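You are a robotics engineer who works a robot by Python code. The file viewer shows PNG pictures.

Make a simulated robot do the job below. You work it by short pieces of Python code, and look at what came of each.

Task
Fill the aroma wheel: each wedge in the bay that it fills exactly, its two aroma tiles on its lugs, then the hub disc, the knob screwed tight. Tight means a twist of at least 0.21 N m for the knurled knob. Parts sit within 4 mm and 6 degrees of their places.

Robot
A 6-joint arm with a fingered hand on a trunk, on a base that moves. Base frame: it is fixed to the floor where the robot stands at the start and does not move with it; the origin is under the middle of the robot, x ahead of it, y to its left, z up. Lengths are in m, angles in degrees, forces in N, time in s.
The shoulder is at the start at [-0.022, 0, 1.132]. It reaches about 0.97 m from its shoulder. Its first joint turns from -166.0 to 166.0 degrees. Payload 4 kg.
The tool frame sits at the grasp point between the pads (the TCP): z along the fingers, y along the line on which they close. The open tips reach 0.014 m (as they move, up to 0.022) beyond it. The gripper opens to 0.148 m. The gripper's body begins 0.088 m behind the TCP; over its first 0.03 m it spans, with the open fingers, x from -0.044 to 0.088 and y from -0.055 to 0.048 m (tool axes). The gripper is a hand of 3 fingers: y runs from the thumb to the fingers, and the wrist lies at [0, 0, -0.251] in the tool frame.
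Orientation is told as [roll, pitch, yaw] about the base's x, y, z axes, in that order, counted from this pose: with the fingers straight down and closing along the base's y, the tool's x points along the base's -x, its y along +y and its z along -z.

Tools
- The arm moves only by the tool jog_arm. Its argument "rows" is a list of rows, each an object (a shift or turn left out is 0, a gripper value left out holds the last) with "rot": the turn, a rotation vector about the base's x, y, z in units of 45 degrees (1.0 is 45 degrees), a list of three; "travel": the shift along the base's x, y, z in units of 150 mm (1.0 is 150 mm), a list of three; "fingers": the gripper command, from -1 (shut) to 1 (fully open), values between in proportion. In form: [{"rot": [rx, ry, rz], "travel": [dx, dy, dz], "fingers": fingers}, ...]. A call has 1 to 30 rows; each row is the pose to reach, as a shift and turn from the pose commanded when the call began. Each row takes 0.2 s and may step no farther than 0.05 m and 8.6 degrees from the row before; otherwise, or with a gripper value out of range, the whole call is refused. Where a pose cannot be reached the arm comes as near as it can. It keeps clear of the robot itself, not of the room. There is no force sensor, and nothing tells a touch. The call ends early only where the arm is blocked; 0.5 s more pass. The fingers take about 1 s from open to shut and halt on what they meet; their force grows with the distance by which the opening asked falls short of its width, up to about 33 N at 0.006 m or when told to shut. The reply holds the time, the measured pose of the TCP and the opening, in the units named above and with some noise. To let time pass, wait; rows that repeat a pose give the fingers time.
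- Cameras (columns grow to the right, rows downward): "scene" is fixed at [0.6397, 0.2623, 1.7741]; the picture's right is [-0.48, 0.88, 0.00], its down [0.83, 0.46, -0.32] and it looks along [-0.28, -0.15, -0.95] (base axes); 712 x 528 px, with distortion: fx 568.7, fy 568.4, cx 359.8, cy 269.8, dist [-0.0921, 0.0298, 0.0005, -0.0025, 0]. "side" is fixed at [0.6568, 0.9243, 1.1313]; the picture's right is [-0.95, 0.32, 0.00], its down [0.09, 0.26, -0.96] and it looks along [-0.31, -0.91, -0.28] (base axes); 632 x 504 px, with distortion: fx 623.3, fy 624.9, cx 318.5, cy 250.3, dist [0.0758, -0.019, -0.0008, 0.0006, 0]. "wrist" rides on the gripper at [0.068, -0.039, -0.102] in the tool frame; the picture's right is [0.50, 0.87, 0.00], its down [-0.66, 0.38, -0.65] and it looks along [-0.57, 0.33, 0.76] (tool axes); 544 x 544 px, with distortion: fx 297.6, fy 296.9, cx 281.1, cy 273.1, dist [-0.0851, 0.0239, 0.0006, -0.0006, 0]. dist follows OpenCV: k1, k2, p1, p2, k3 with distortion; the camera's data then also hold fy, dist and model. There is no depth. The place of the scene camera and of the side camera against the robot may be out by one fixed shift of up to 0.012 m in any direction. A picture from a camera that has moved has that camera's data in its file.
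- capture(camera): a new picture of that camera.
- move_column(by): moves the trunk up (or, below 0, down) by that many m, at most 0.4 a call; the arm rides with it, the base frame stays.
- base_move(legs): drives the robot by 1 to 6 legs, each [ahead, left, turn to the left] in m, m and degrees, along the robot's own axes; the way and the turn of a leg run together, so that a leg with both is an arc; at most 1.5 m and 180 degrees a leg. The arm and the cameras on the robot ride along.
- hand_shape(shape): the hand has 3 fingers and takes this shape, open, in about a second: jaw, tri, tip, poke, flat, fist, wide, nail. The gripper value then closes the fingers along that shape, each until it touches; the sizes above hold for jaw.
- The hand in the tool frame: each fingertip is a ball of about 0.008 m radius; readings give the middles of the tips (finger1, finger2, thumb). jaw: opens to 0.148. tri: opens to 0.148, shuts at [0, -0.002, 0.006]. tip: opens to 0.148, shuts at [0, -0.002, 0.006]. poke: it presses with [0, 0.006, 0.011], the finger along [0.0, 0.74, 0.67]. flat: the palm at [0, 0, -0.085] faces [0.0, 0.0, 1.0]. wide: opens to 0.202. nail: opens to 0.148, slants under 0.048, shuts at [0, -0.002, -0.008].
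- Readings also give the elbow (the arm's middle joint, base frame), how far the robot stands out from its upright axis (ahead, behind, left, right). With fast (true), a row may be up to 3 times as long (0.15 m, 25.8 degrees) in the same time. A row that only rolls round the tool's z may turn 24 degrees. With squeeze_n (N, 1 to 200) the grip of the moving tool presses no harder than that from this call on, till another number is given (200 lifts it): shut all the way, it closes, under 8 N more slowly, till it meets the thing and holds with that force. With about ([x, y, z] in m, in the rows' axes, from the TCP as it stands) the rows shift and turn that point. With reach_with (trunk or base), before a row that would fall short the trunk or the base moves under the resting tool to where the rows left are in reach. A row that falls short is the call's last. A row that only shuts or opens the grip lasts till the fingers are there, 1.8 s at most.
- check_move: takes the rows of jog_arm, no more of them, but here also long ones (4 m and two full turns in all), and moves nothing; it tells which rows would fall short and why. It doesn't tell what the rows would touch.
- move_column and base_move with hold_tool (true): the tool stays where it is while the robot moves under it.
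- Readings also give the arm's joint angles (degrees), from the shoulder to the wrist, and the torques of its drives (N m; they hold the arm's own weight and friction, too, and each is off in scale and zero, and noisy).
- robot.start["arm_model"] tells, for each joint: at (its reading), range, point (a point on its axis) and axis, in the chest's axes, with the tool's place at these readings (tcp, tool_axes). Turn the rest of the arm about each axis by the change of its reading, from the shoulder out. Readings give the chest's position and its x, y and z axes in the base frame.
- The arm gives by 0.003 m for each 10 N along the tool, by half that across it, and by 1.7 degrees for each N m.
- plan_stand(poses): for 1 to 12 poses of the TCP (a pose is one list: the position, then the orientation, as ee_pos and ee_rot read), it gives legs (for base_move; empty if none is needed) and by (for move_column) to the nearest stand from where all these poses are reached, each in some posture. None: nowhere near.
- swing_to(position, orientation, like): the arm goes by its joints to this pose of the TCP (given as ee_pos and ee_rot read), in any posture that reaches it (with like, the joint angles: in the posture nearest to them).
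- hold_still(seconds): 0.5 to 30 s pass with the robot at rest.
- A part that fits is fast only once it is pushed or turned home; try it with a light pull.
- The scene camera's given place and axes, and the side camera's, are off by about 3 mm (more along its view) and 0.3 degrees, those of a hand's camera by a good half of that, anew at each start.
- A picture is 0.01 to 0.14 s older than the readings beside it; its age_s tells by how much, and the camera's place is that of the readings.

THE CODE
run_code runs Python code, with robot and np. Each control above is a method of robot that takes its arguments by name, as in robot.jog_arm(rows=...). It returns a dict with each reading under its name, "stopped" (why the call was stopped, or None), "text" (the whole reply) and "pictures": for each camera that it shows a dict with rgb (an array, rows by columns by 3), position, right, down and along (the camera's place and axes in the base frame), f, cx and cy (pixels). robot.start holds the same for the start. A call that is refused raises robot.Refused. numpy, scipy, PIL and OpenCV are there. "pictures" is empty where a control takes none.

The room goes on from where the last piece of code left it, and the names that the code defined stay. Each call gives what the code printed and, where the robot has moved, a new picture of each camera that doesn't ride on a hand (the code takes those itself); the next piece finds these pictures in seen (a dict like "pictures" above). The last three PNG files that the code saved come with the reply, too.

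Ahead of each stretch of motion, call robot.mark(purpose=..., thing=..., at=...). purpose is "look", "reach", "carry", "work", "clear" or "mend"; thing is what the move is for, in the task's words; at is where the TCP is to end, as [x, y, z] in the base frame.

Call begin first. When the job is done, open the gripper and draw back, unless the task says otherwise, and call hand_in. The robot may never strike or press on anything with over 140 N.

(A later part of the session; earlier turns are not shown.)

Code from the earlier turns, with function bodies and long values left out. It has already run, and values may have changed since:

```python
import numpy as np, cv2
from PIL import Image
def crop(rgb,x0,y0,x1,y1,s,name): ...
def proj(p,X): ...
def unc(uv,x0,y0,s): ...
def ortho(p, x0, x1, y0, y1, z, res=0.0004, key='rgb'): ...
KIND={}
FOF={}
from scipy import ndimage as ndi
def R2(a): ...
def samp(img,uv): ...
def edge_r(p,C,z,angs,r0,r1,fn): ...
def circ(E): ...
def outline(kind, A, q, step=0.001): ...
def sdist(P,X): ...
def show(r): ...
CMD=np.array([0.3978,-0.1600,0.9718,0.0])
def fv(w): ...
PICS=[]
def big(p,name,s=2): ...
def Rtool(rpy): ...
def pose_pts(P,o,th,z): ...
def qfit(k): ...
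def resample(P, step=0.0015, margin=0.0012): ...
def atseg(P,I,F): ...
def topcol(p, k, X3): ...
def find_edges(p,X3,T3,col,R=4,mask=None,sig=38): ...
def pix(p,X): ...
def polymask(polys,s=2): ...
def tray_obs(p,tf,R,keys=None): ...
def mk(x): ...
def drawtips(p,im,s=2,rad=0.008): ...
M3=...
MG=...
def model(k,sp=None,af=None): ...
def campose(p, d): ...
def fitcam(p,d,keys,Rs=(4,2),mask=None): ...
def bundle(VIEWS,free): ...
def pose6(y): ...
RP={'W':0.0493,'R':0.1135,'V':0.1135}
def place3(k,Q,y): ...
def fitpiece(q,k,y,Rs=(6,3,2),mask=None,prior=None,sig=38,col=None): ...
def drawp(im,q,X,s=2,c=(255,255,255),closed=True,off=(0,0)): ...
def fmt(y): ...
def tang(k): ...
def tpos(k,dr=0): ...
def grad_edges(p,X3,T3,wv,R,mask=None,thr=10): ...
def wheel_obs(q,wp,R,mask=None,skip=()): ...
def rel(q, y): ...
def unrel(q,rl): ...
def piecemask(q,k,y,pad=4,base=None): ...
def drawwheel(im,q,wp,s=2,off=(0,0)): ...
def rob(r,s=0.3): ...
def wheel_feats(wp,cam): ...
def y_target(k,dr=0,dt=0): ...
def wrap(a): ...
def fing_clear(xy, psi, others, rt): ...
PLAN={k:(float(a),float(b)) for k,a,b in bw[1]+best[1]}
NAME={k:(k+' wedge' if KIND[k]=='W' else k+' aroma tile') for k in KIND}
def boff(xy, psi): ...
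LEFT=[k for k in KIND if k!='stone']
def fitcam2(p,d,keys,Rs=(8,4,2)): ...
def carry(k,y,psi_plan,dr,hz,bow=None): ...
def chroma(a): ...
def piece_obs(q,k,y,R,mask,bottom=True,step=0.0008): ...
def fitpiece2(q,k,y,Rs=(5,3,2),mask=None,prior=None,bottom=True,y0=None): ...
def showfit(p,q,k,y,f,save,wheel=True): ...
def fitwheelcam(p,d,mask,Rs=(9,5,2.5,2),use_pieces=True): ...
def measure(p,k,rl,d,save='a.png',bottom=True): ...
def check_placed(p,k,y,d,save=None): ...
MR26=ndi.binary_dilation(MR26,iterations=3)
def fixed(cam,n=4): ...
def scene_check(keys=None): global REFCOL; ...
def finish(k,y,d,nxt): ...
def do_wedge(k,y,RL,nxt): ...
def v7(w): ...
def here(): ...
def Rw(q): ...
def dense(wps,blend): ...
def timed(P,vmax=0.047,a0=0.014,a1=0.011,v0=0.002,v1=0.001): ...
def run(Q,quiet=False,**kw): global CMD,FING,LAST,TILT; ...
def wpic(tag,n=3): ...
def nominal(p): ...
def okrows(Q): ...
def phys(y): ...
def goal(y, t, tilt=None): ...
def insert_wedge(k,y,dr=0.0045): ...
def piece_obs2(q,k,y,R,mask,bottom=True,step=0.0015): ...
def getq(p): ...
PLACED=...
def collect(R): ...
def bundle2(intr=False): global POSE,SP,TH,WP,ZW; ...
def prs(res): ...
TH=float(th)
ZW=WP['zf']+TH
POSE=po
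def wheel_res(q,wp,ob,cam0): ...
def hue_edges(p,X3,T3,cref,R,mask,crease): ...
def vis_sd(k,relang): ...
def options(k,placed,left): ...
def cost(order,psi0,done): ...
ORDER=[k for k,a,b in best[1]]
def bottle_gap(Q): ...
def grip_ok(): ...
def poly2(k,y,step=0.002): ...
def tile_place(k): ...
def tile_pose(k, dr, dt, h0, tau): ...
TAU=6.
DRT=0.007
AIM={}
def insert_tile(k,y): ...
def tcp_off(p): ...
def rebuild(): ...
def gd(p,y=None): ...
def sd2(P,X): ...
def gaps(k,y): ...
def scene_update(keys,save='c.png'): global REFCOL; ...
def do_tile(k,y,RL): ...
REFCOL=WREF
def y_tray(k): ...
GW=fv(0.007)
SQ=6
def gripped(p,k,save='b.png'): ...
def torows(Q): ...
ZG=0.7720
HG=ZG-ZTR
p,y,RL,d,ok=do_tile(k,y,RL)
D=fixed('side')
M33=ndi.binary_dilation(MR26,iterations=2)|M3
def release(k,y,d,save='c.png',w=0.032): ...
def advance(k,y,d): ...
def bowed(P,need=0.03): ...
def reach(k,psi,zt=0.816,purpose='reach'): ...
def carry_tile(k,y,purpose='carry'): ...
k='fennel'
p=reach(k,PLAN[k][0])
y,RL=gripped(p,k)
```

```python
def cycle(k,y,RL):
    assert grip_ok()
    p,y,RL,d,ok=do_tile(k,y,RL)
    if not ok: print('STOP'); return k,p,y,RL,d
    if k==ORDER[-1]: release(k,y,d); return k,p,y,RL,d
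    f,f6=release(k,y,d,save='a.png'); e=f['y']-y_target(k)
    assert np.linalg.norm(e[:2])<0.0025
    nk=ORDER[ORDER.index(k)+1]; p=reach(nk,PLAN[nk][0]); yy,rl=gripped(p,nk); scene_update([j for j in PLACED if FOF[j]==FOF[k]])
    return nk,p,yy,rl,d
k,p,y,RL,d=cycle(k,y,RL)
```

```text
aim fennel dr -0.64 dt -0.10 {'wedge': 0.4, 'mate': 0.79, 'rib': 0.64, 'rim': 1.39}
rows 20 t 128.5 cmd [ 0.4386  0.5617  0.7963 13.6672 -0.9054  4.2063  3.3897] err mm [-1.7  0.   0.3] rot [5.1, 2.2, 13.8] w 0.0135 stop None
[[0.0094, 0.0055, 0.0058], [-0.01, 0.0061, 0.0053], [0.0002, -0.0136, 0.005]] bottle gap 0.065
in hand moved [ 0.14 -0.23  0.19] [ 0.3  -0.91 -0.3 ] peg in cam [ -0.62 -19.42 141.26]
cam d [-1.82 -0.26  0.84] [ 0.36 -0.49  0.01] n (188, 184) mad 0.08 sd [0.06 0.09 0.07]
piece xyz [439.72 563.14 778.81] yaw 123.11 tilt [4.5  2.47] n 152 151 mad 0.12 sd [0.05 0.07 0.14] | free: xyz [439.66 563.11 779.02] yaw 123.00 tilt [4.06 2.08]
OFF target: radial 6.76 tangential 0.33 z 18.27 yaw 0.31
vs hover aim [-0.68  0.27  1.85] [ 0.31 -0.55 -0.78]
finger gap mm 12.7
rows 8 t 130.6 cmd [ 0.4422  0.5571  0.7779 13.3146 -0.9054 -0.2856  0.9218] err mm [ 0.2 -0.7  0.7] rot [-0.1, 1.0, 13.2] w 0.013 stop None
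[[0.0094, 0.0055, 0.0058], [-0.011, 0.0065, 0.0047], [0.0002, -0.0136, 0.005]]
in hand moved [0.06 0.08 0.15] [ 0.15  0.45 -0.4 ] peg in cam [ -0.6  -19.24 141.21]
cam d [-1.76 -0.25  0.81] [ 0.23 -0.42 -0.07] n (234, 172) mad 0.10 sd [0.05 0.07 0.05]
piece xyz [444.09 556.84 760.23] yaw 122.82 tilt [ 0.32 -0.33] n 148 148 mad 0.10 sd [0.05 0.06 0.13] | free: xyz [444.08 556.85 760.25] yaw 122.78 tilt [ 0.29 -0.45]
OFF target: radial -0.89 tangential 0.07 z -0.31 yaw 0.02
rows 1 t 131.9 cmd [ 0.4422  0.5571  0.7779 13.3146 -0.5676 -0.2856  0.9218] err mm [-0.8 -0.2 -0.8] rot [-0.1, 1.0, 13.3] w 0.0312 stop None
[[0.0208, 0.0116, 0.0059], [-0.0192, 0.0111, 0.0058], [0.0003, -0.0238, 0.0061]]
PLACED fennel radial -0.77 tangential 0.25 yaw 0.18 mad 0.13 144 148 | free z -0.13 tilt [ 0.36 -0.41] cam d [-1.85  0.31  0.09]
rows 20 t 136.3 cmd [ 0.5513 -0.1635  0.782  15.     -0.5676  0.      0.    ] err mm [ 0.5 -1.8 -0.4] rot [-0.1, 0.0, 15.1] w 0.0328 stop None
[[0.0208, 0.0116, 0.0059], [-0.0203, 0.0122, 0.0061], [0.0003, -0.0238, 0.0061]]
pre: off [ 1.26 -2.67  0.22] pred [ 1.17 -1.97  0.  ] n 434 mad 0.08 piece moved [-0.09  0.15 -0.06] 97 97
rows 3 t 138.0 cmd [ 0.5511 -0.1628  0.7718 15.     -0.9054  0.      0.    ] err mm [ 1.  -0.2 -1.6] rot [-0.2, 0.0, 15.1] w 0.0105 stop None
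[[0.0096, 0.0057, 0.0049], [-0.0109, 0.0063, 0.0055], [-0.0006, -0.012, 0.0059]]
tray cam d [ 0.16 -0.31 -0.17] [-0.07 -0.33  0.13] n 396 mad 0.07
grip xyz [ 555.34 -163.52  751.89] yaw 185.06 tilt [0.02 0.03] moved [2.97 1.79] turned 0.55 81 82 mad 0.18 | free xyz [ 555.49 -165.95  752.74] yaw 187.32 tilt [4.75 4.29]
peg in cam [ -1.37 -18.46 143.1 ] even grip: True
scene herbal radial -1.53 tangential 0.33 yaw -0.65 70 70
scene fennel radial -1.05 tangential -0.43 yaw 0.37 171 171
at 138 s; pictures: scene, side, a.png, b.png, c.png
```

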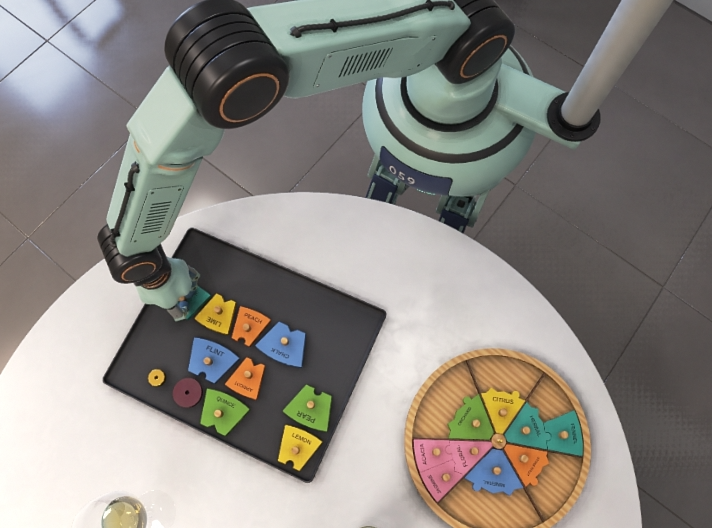

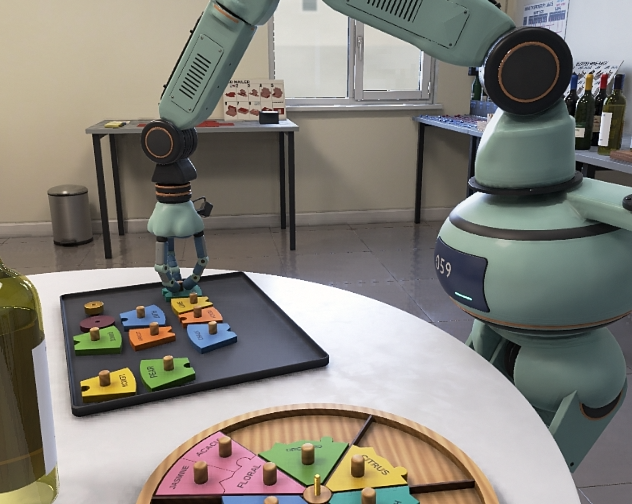

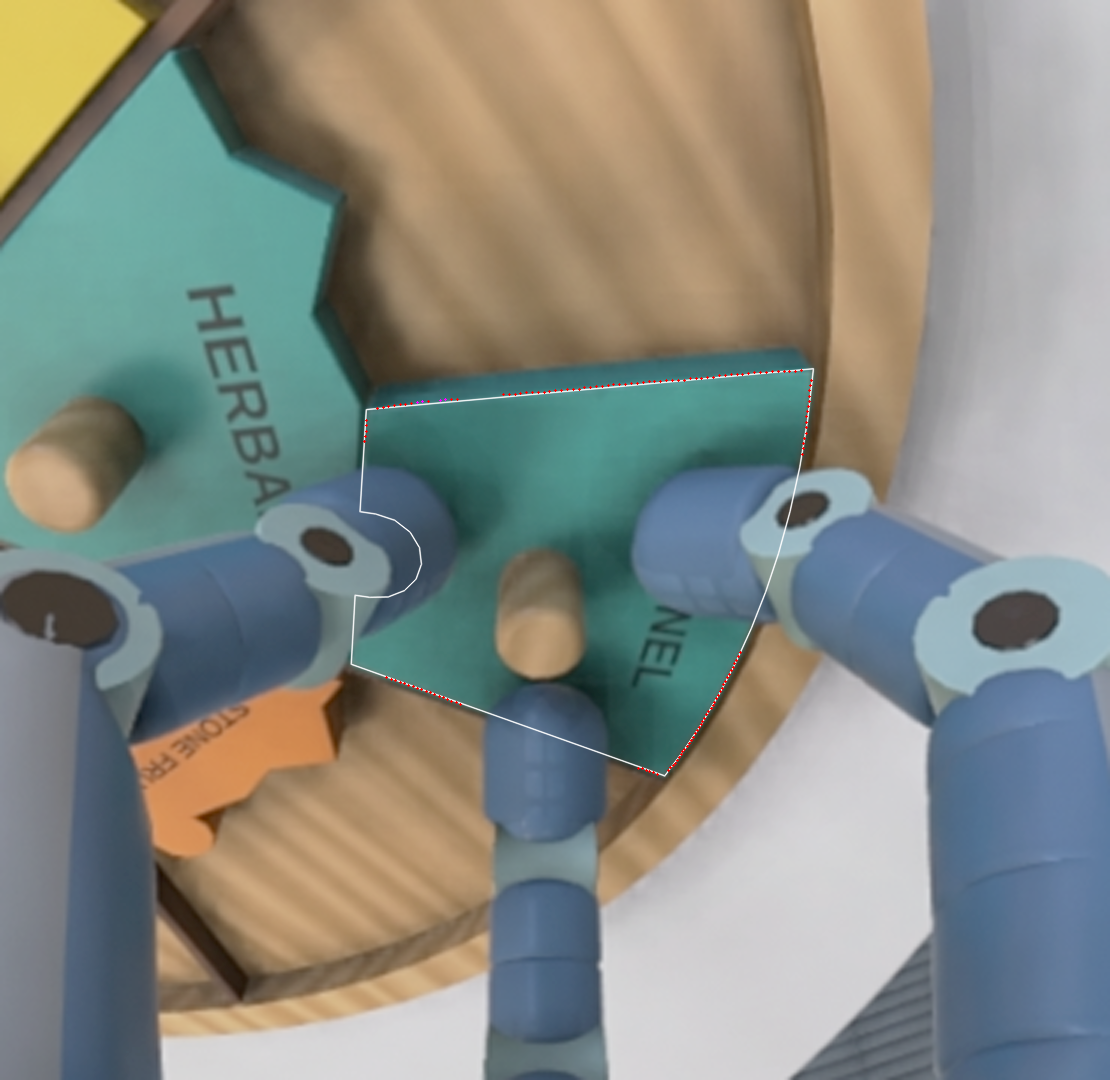

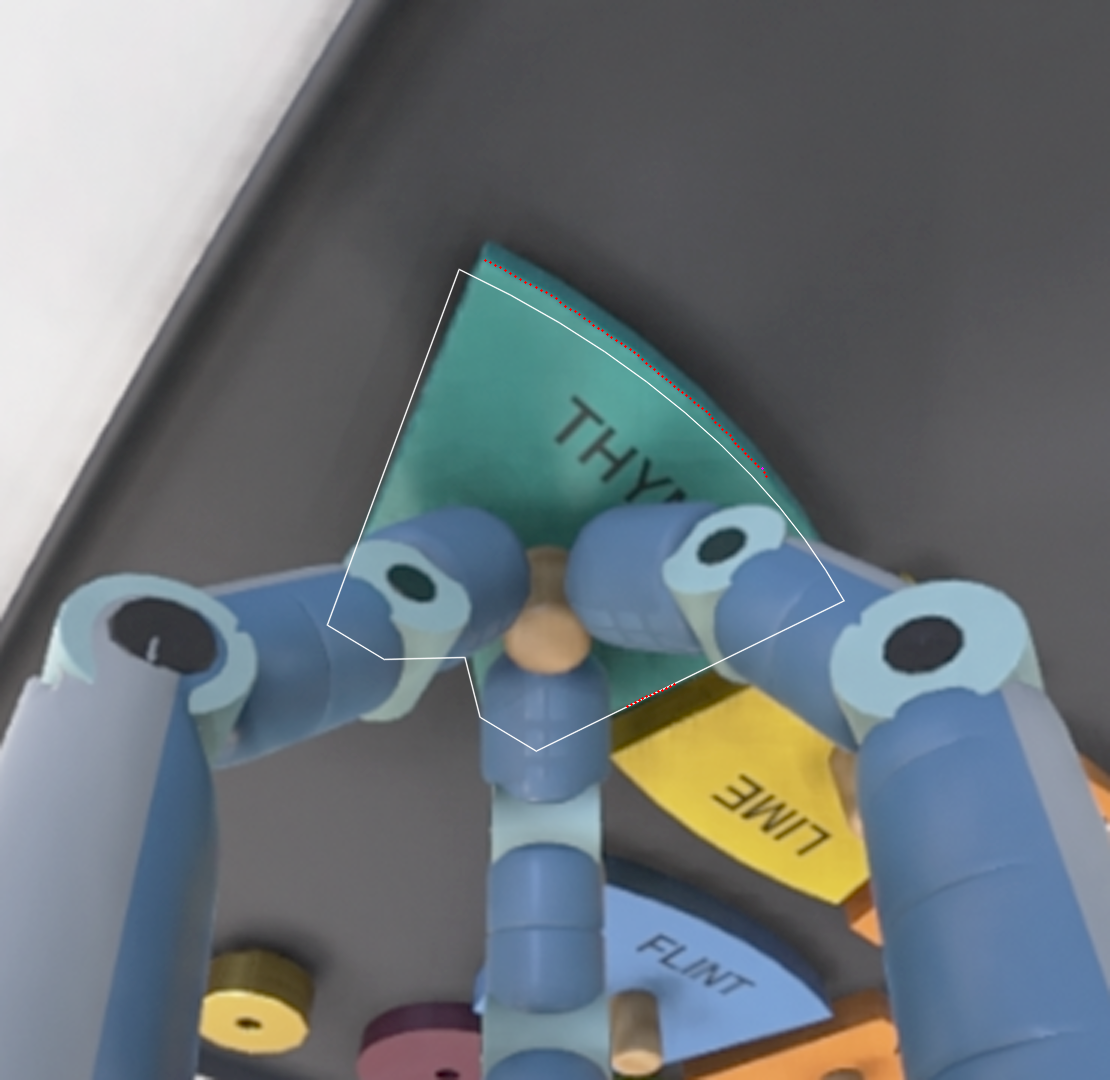

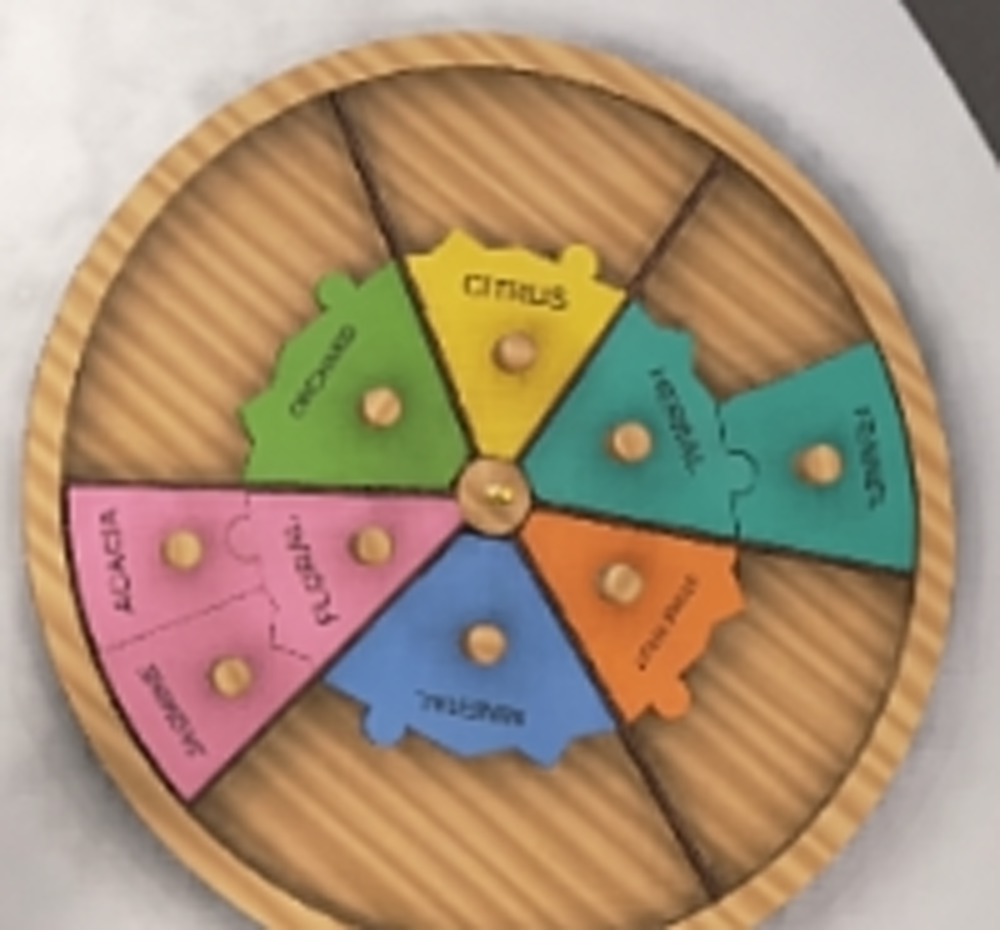

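```python
import inspect
import dis
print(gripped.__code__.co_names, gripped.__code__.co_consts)
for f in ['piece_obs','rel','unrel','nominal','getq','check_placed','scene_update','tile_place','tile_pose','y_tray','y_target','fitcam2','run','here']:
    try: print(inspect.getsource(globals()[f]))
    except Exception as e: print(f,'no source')
print(p['tag'],PICS[-1]['tag'])
big(p,'a.png')
```

```text
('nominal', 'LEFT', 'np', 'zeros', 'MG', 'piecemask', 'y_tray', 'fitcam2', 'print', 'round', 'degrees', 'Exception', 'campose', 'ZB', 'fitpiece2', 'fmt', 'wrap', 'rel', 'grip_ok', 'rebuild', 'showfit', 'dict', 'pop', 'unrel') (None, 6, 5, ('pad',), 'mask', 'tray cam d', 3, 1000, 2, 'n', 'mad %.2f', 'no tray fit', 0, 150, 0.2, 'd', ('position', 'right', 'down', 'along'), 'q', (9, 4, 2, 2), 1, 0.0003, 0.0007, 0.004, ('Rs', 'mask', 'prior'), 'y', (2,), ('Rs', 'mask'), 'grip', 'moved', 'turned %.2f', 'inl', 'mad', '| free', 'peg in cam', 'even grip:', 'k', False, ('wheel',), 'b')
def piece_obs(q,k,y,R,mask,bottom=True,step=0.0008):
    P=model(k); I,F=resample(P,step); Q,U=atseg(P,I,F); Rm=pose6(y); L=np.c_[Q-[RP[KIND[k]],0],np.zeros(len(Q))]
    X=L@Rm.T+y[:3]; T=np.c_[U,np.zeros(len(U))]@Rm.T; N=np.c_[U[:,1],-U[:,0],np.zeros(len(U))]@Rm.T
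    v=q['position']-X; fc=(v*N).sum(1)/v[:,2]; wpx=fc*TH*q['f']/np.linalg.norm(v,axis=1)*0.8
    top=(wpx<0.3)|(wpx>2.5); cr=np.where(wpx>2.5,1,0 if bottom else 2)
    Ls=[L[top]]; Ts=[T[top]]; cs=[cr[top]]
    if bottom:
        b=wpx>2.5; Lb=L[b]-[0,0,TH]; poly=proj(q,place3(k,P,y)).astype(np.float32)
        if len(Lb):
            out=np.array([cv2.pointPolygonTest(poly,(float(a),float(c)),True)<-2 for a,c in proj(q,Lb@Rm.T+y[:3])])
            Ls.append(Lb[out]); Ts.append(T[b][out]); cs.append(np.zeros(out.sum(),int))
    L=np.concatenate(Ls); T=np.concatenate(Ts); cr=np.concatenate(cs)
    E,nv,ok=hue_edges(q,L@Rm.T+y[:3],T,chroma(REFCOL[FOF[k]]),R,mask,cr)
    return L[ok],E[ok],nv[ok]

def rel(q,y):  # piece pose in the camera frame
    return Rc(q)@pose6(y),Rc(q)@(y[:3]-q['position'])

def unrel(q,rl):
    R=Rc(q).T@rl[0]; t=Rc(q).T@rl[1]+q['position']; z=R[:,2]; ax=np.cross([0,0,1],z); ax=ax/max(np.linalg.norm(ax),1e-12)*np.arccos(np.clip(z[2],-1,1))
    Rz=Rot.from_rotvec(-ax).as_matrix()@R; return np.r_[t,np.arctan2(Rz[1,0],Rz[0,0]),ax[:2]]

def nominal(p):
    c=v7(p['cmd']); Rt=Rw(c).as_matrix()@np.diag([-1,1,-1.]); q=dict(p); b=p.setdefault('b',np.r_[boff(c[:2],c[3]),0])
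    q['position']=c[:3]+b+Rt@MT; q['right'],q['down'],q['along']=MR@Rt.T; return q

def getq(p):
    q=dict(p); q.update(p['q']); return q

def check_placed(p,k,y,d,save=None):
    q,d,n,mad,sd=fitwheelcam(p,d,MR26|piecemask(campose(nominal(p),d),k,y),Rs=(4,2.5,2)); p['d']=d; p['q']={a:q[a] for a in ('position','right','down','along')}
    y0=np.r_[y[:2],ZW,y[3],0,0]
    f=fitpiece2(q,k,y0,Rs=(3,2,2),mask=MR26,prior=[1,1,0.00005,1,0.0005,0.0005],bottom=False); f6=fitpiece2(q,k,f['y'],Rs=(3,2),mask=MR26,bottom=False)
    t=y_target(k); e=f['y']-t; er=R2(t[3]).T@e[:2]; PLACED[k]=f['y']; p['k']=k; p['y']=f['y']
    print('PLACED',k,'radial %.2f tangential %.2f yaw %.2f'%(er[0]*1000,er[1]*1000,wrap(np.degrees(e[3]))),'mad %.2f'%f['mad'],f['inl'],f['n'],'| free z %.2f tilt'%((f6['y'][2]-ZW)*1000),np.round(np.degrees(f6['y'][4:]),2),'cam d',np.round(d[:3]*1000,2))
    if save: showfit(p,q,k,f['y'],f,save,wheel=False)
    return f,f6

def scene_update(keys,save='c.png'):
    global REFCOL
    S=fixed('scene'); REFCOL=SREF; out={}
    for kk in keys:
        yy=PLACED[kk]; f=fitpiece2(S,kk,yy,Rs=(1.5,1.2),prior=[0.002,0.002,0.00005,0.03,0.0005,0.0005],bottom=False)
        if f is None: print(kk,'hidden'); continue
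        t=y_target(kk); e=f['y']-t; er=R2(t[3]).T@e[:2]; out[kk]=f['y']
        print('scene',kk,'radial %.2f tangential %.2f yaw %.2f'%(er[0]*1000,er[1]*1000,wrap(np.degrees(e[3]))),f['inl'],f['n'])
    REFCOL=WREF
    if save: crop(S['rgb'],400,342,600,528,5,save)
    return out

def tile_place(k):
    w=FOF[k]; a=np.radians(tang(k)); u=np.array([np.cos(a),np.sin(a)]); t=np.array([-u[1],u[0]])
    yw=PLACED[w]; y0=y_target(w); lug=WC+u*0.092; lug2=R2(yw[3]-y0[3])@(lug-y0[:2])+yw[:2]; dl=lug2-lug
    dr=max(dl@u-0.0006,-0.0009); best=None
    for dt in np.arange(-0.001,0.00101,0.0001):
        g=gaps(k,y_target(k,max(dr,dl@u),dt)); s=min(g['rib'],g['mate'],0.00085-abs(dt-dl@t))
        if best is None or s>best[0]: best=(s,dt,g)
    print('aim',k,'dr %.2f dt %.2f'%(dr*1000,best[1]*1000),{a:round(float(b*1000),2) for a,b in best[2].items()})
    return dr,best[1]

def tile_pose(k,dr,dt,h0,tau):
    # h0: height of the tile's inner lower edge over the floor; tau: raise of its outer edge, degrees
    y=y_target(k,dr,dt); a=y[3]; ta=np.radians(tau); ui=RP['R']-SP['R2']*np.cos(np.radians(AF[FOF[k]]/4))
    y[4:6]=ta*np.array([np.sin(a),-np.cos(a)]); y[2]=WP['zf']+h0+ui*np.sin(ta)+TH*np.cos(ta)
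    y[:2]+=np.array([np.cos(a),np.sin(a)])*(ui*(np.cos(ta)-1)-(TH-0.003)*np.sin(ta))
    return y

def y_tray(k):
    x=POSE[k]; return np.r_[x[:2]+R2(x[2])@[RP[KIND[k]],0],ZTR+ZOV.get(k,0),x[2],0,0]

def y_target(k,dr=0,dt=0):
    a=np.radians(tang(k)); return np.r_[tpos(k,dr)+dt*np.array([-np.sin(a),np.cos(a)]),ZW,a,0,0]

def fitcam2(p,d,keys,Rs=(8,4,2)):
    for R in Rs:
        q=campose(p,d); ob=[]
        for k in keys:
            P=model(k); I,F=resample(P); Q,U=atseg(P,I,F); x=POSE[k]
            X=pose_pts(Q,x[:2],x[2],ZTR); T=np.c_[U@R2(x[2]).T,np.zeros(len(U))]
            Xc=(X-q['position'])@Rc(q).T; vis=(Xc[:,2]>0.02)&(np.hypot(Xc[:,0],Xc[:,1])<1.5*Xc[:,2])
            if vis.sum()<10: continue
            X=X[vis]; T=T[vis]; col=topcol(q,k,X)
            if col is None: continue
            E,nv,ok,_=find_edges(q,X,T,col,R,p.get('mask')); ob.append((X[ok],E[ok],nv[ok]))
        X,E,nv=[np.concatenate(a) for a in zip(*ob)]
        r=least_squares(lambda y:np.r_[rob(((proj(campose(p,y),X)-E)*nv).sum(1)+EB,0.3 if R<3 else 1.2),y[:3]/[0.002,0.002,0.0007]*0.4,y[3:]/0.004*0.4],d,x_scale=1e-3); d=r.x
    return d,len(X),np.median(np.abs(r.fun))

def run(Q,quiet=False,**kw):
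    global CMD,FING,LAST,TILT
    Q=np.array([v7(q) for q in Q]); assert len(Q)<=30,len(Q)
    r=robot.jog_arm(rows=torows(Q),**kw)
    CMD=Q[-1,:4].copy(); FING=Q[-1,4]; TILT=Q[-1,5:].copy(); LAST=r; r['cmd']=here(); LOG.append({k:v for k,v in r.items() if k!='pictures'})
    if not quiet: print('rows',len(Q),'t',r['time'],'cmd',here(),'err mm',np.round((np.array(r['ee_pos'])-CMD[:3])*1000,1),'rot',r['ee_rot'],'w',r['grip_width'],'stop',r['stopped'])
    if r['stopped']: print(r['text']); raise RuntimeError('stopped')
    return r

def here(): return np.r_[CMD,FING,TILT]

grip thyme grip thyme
at 138 s; pictures: a.png
```

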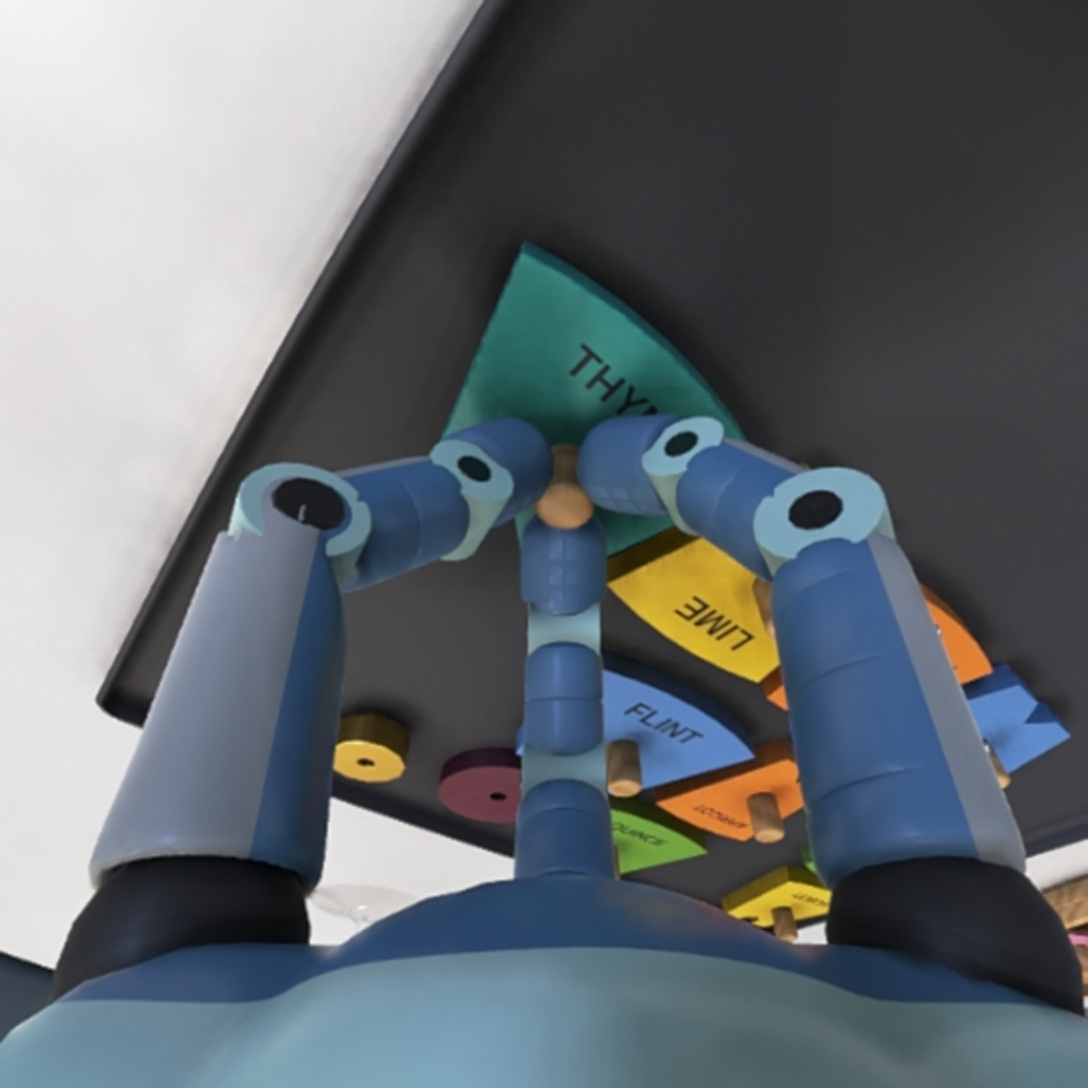

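```python
def held_fit(q,k,y0,prior,mask=None):
    mask=MG if mask is None else mask
    out=[]
    for dx,dy,Rs in [(0,0,(3,2,2)),(0,0,(5,3,2)),(0,0,(9,4,2,2))]+[(a,b,(3,2,2)) for a,b in [(1.5,0),(-1.5,0),(0,1.5),(0,-1.5)]]:
        ys=y0.copy(); ys[:2]+=np.array([dx,dy])/1000
        f=fitpiece2(q,k,ys,Rs=Rs,mask=mask,prior=prior,y0=y0)
        if f is not None: out.append(f)
    out.sort(key=lambda f:-f['inl']); return out
def gripped(p,k,save='b.png',verbose=False):
    qn=nominal(p); others=[j for j in LEFT if j!=k]; d=np.zeros(6)
    try:
        qn['mask']=MG|piecemask(qn,k,y_tray(k),pad=5)
        d,n,m=fitcam2(qn,np.zeros(6),others); print('tray cam d',np.round(d[:3]*1000,2),np.round(np.degrees(d[3:]),2),'n',n,'mad %.2f'%m)
    except Exception as e: print('no tray fit',e); n=0; m=1
    good=n>150 and m<0.2
    if not good: d=np.zeros(6)
    q=campose(qn,d); p['d']=d; p['q']={a:q[a] for a in ('position','right','down','along')}
    y0=y_tray(k); ys=y0.copy()
    if not good: ys[:2]=unrel(q,(np.eye(3),np.array([-0.0005,-0.0195,0.1415])))[:2]
    fs=held_fit(q,k,ys,[1,1,0.0003 if good else 0.0007,1,0.004,0.004])
    if verbose:
        for f in fs: print(np.round((f['y']-y0)[:3]*1000,2),f['inl'],f['n'],np.round(rel(q,f['y'])[1]*1000,2))
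    f=fs[0]; y=f['y']; rl=rel(q,y)
    print('grip',k,fmt(y),'moved',np.round((y-y0)[:3]*1000,2),'turned %.2f'%wrap(np.degrees(y[3]-y0[3])),f['inl'],f['n'],'mad %.2f'%f['mad'],'peg in cam',np.round(rl[1]*1000,2),'even grip:',grip_ok())
    p['y']=y; p['k']=k; rebuild(); showfit(p,q,k,y,f,save,wheel=False)
    p2=dict(p); p2.pop('b'); return unrel(nominal(p2),rl),rl
y,RL=gripped(p,'thyme',verbose=True)
print(y)
```

```text
tray cam d [ 0.16 -0.31 -0.17] [-0.07 -0.33  0.13] n 396 mad 0.07
[ 1.11  2.3  -0.  ] 90 90 [  0.31 -19.34 142.65]
[ 1.1  2.3 -0. ] 89 89 [  0.32 -19.34 142.65]
[3.01 1.94 0.04] 81 82 [ -1.28 -18.49 143.34]
[ 1.42 -1.78 -0.  ] 78 78 [ -2.78 -21.36 140.91]
[ 1.37 -1.06 -0.  ] 70 70 [ -2.24 -21.01 141.22]
grip thyme xyz [ 553.47 -163.01  751.65] yaw 183.28 tilt [ 0.01 -0.04] moved [ 1.11  2.3  -0.  ] turned -1.23 90 90 mad 0.12 peg in cam [  0.31 -19.34 142.65] even grip: True
[ 0.5529 -0.1629  0.7516 -3.0866  0.0014  0.0052]
at 138 s; pictures: b.png
```

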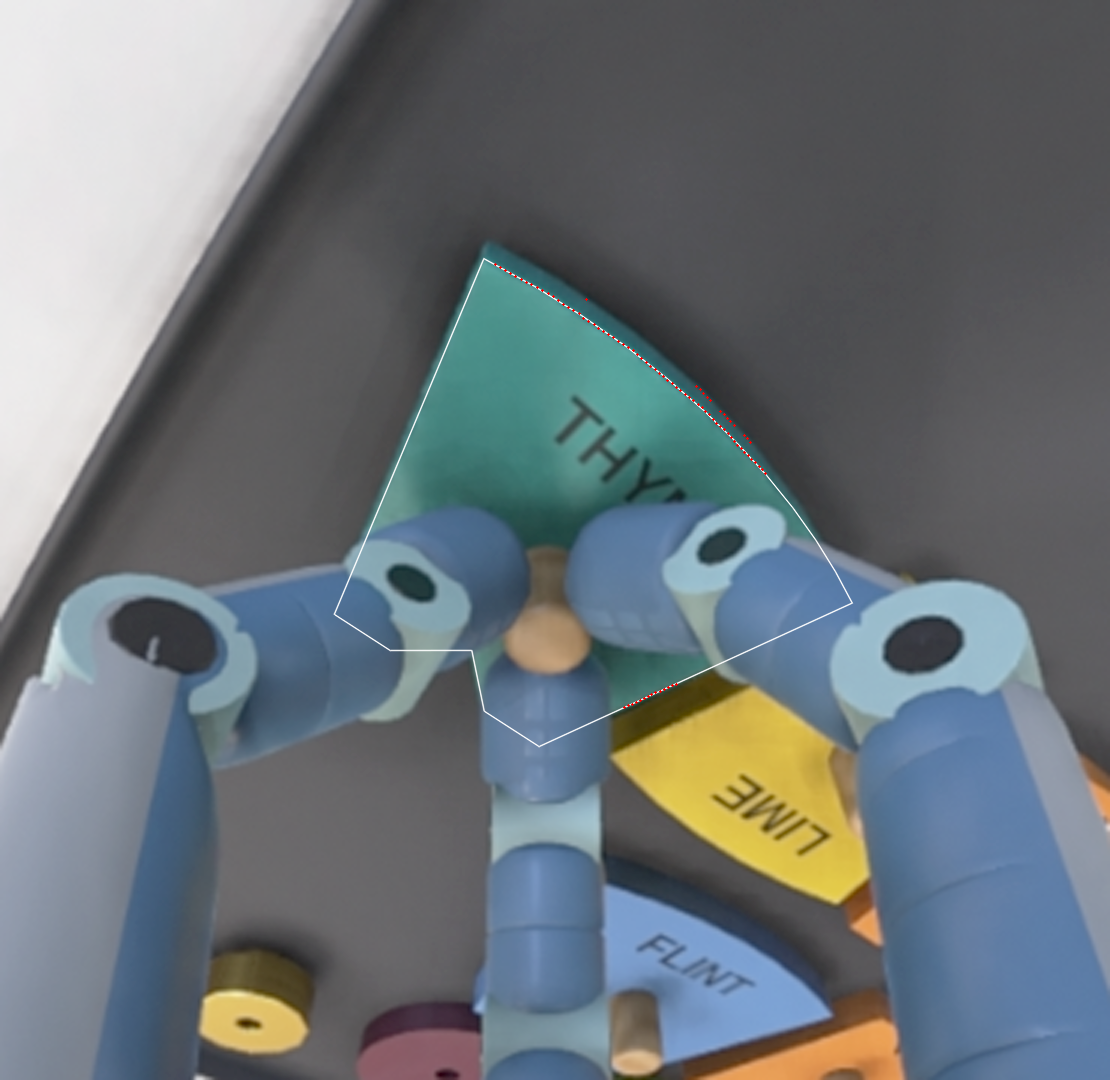

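```python
def show2(p,q,k,y,save,box=(190,100,400,300),s=5):
    x0,y0,x1,y1=box; im=cv2.resize(p['rgb'][y0:y1,x0:x1],None,fx=s,fy=s,interpolation=cv2.INTER_CUBIC); im=(255*(im/255.)**0.7).astype(np.uint8)
    P=model(k); Rm=pose6(y); L=np.c_[P-[RP[KIND[k]],0],np.zeros(len(P))]
    def dr(L,col):
        uv=proj(q,L@Rm.T+y[:3]); pts=np.round(((uv-(x0,y0)+0.5)*s-0.5)*16).astype(np.int32); cv2.polylines(im,[pts],True,col,1,cv2.LINE_AA,4)
    dr(L,(255,255,255)); dr(L-[0,0,TH],(255,255,0)); a=np.linspace(0,2*np.pi,40)
    for z in (0,0.017): dr(np.c_[0.0065*np.cos(a),0.0065*np.sin(a),0*a+z],(255,0,0))
    Image.fromarray(im).save(save)
show2(p,getq(p),k,p['y'],'a.png')
pp=[a for a in PICS if a['tag']=='pre thyme'][-1]
show2(pp,getq(pp),k,y_tray(k),'c.png')
```

```text
at 138 s; pictures: a.png, c.png
```

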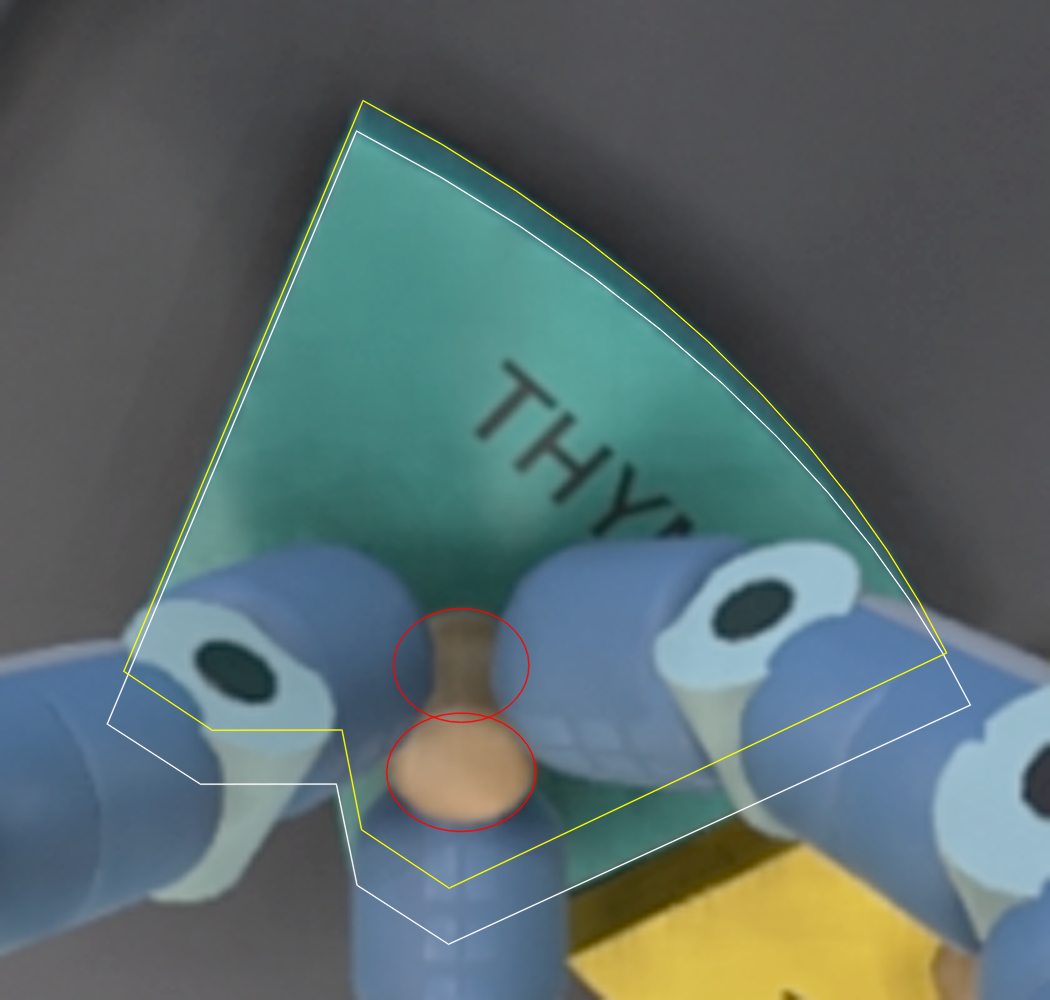

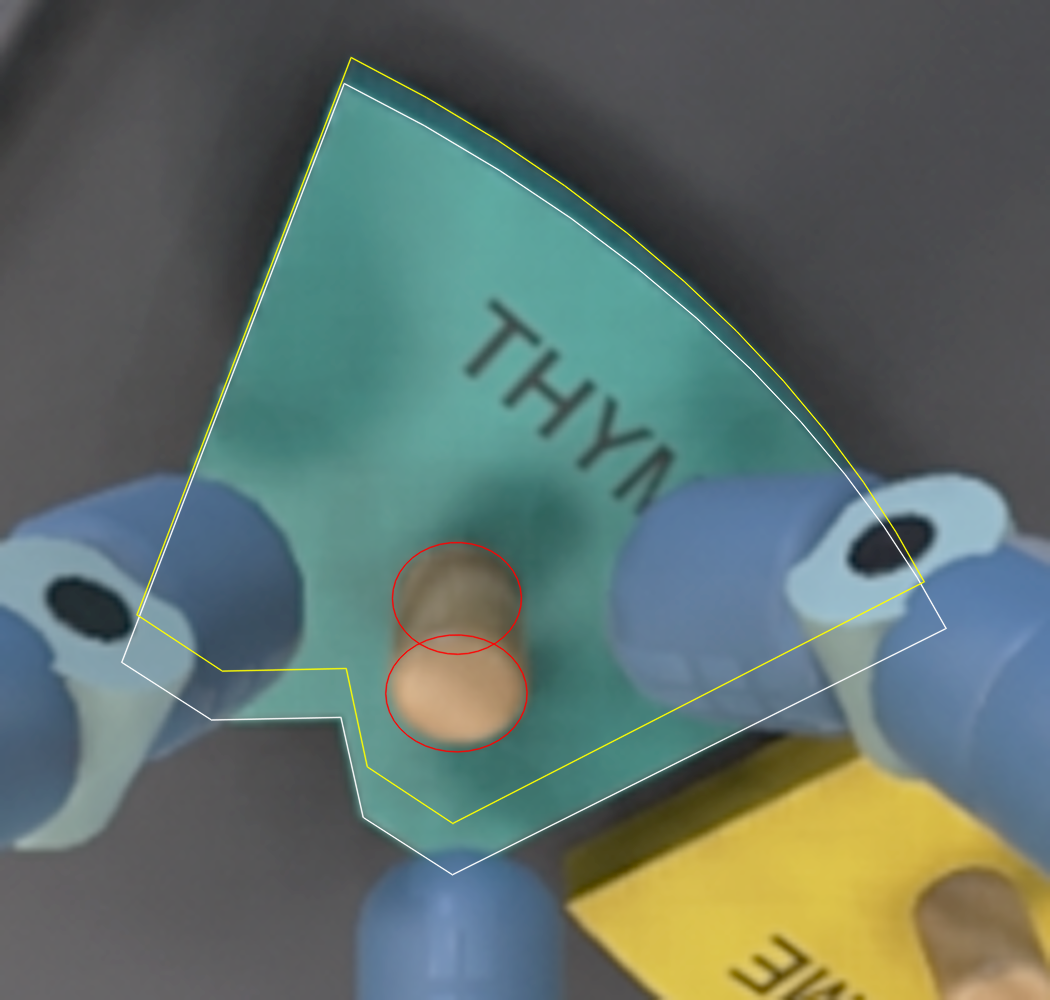

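```python
def piece_obs(q,k,y,R,mask,bottom=True,step=0.0008):
    P=model(k); I,F=resample(P,step); Q,U=atseg(P,I,F); Rm=pose6(y); L=np.c_[Q-[RP[KIND[k]],0],np.zeros(len(Q))]
    X=L@Rm.T+y[:3]; T=np.c_[U,np.zeros(len(U))]@Rm.T; N=np.c_[U[:,1],-U[:,0],np.zeros(len(U))]@Rm.T
    v=q['position']-X; fc=(v*N).sum(1)/v[:,2]; wpx=fc*TH*q['f']/np.linalg.norm(v,axis=1)*0.8
    top=(wpx<0.3)|(wpx>2.5); cr=np.where(wpx>2.5,1,0 if bottom else 2)
    Ls=[L[top]]; Ts=[T[top]]; cs=[cr[top]]
    if bottom:
        b=wpx>2.5; Lb=L[b]-[0,0,TH]; poly=proj(q,place3(k,P,y)).astype(np.float32)
        if len(Lb):
            out=np.array([cv2.pointPolygonTest(poly,(float(a),float(c)),True)<-2 for a,c in proj(q,Lb@Rm.T+y[:3])])
            Ls.append(Lb[out]); Ts.append(T[b][out]); cs.append(np.zeros(out.sum(),int))
        b=~top
        if b.any(): Ls.append(L[b][::2]-[0,0,TH*0.85]); Ts.append(T[b][::2]); cs.append(np.zeros(len(Ts[-1]),int))
    L=np.concatenate(Ls); T=np.concatenate(Ts); cr=np.concatenate(cs)
    E,nv,ok=hue_edges(q,L@Rm.T+y[:3],T,chroma(REFCOL[FOF[k]]),R,mask,cr)
    return L[ok],E[ok],nv[ok]
y,RL=gripped(p,'thyme',verbose=True)
pr=[a for a in PICS if a['tag']=='rel fennel'][-1]; qr=getq(pr)
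for kk in ['herbal','fennel']:
    f=fitpiece2(qr,kk,PLACED[kk],Rs=(3,2,2),mask=MR26,prior=[0.002,0.002,0.00005,0.03,0.0005,0.0005],bottom=False)
    t=y_target(kk); e=f['y']-t; e0=PLACED[kk]-t
    print(kk,np.round(R2(t[3]).T@e[:2]*1000,2),np.round(np.degrees(e[3]),2),'was',np.round(R2(t[3]).T@e0[:2]*1000,2),np.round(np.degrees(e0[3]),2),f['inl'],f['n'],f['sd'][:2]*1000)
    if kk=='herbal': fh=f; showfit(pr,qr,kk,f['y'],f,'a.png',wheel=False)
o=scene_update(['herbal','fennel','floral','acacia','jasmine','stone','citrus','orchard','mineral'])
print(PLACED.keys())
```

```text
tray cam d [ 0.16 -0.31 -0.17] [-0.07 -0.33  0.13] n 396 mad 0.07
[ 1.09  2.31 -0.  ] 125 125 [  0.33 -19.35 142.65]
[ 1.09  2.31 -0.01] 123 124 [  0.34 -19.35 142.66]
[ 1.08  2.31 -0.01] 121 123 [  0.34 -19.35 142.65]
[ 2.98  3.22 -0.22] 89 111 [ -0.37 -18.   144.12]
[ 1.33 -0.89  0.02] 77 77 [ -2.09 -20.92 141.26]
[ 1.3  -0.59  0.02] 77 77 [ -1.86 -20.78 141.39]
[ 1.32 -0.8   0.02] 75 75 [ -2.02 -20.88 141.3 ]
grip thyme xyz [ 553.46 -163.01  751.65] yaw 183.34 tilt [ 0.02 -0.01] moved [ 1.09  2.31 -0.  ] turned -1.17 125 125 mad 0.14 peg in cam [  0.33 -19.35 142.65] even grip: True
herbal [-0.83  0.03] 0.2 was [-0.2  -0.43] 0.13 149 150 [0.0444 0.0246]
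fennel [-0.78  0.26] 0.16 was [-0.77  0.25] 0.18 146 148 [0.0412 0.0426]
scene herbal radial -1.49 tangential 0.26 yaw -0.65 71 71
scene fennel radial -1.09 tangential -0.40 yaw 0.29 171 171
scene floral radial -0.69 tangential 0.06 yaw 0.22 182 182
scene acacia radial -1.80 tangential 0.01 yaw 0.95 75 75
scene jasmine radial -1.78 tangential -0.06 yaw -0.06 103 103
scene stone radial -0.64 tangential -0.76 yaw 0.14 179 179
scene citrus radial -1.21 tangential 0.25 yaw -0.13 175 175
scene orchard radial 0.55 tangential 0.41 yaw -0.01 256 258
scene mineral radial -0.38 tangential -0.94 yaw -0.26 209 214
dict_keys(['stone', 'citrus', 'orchard', 'floral', 'herbal', 'mineral', 'acacia', 'jasmine', 'fennel'])
at 138 s; pictures: b.png, a.png, c.png
```

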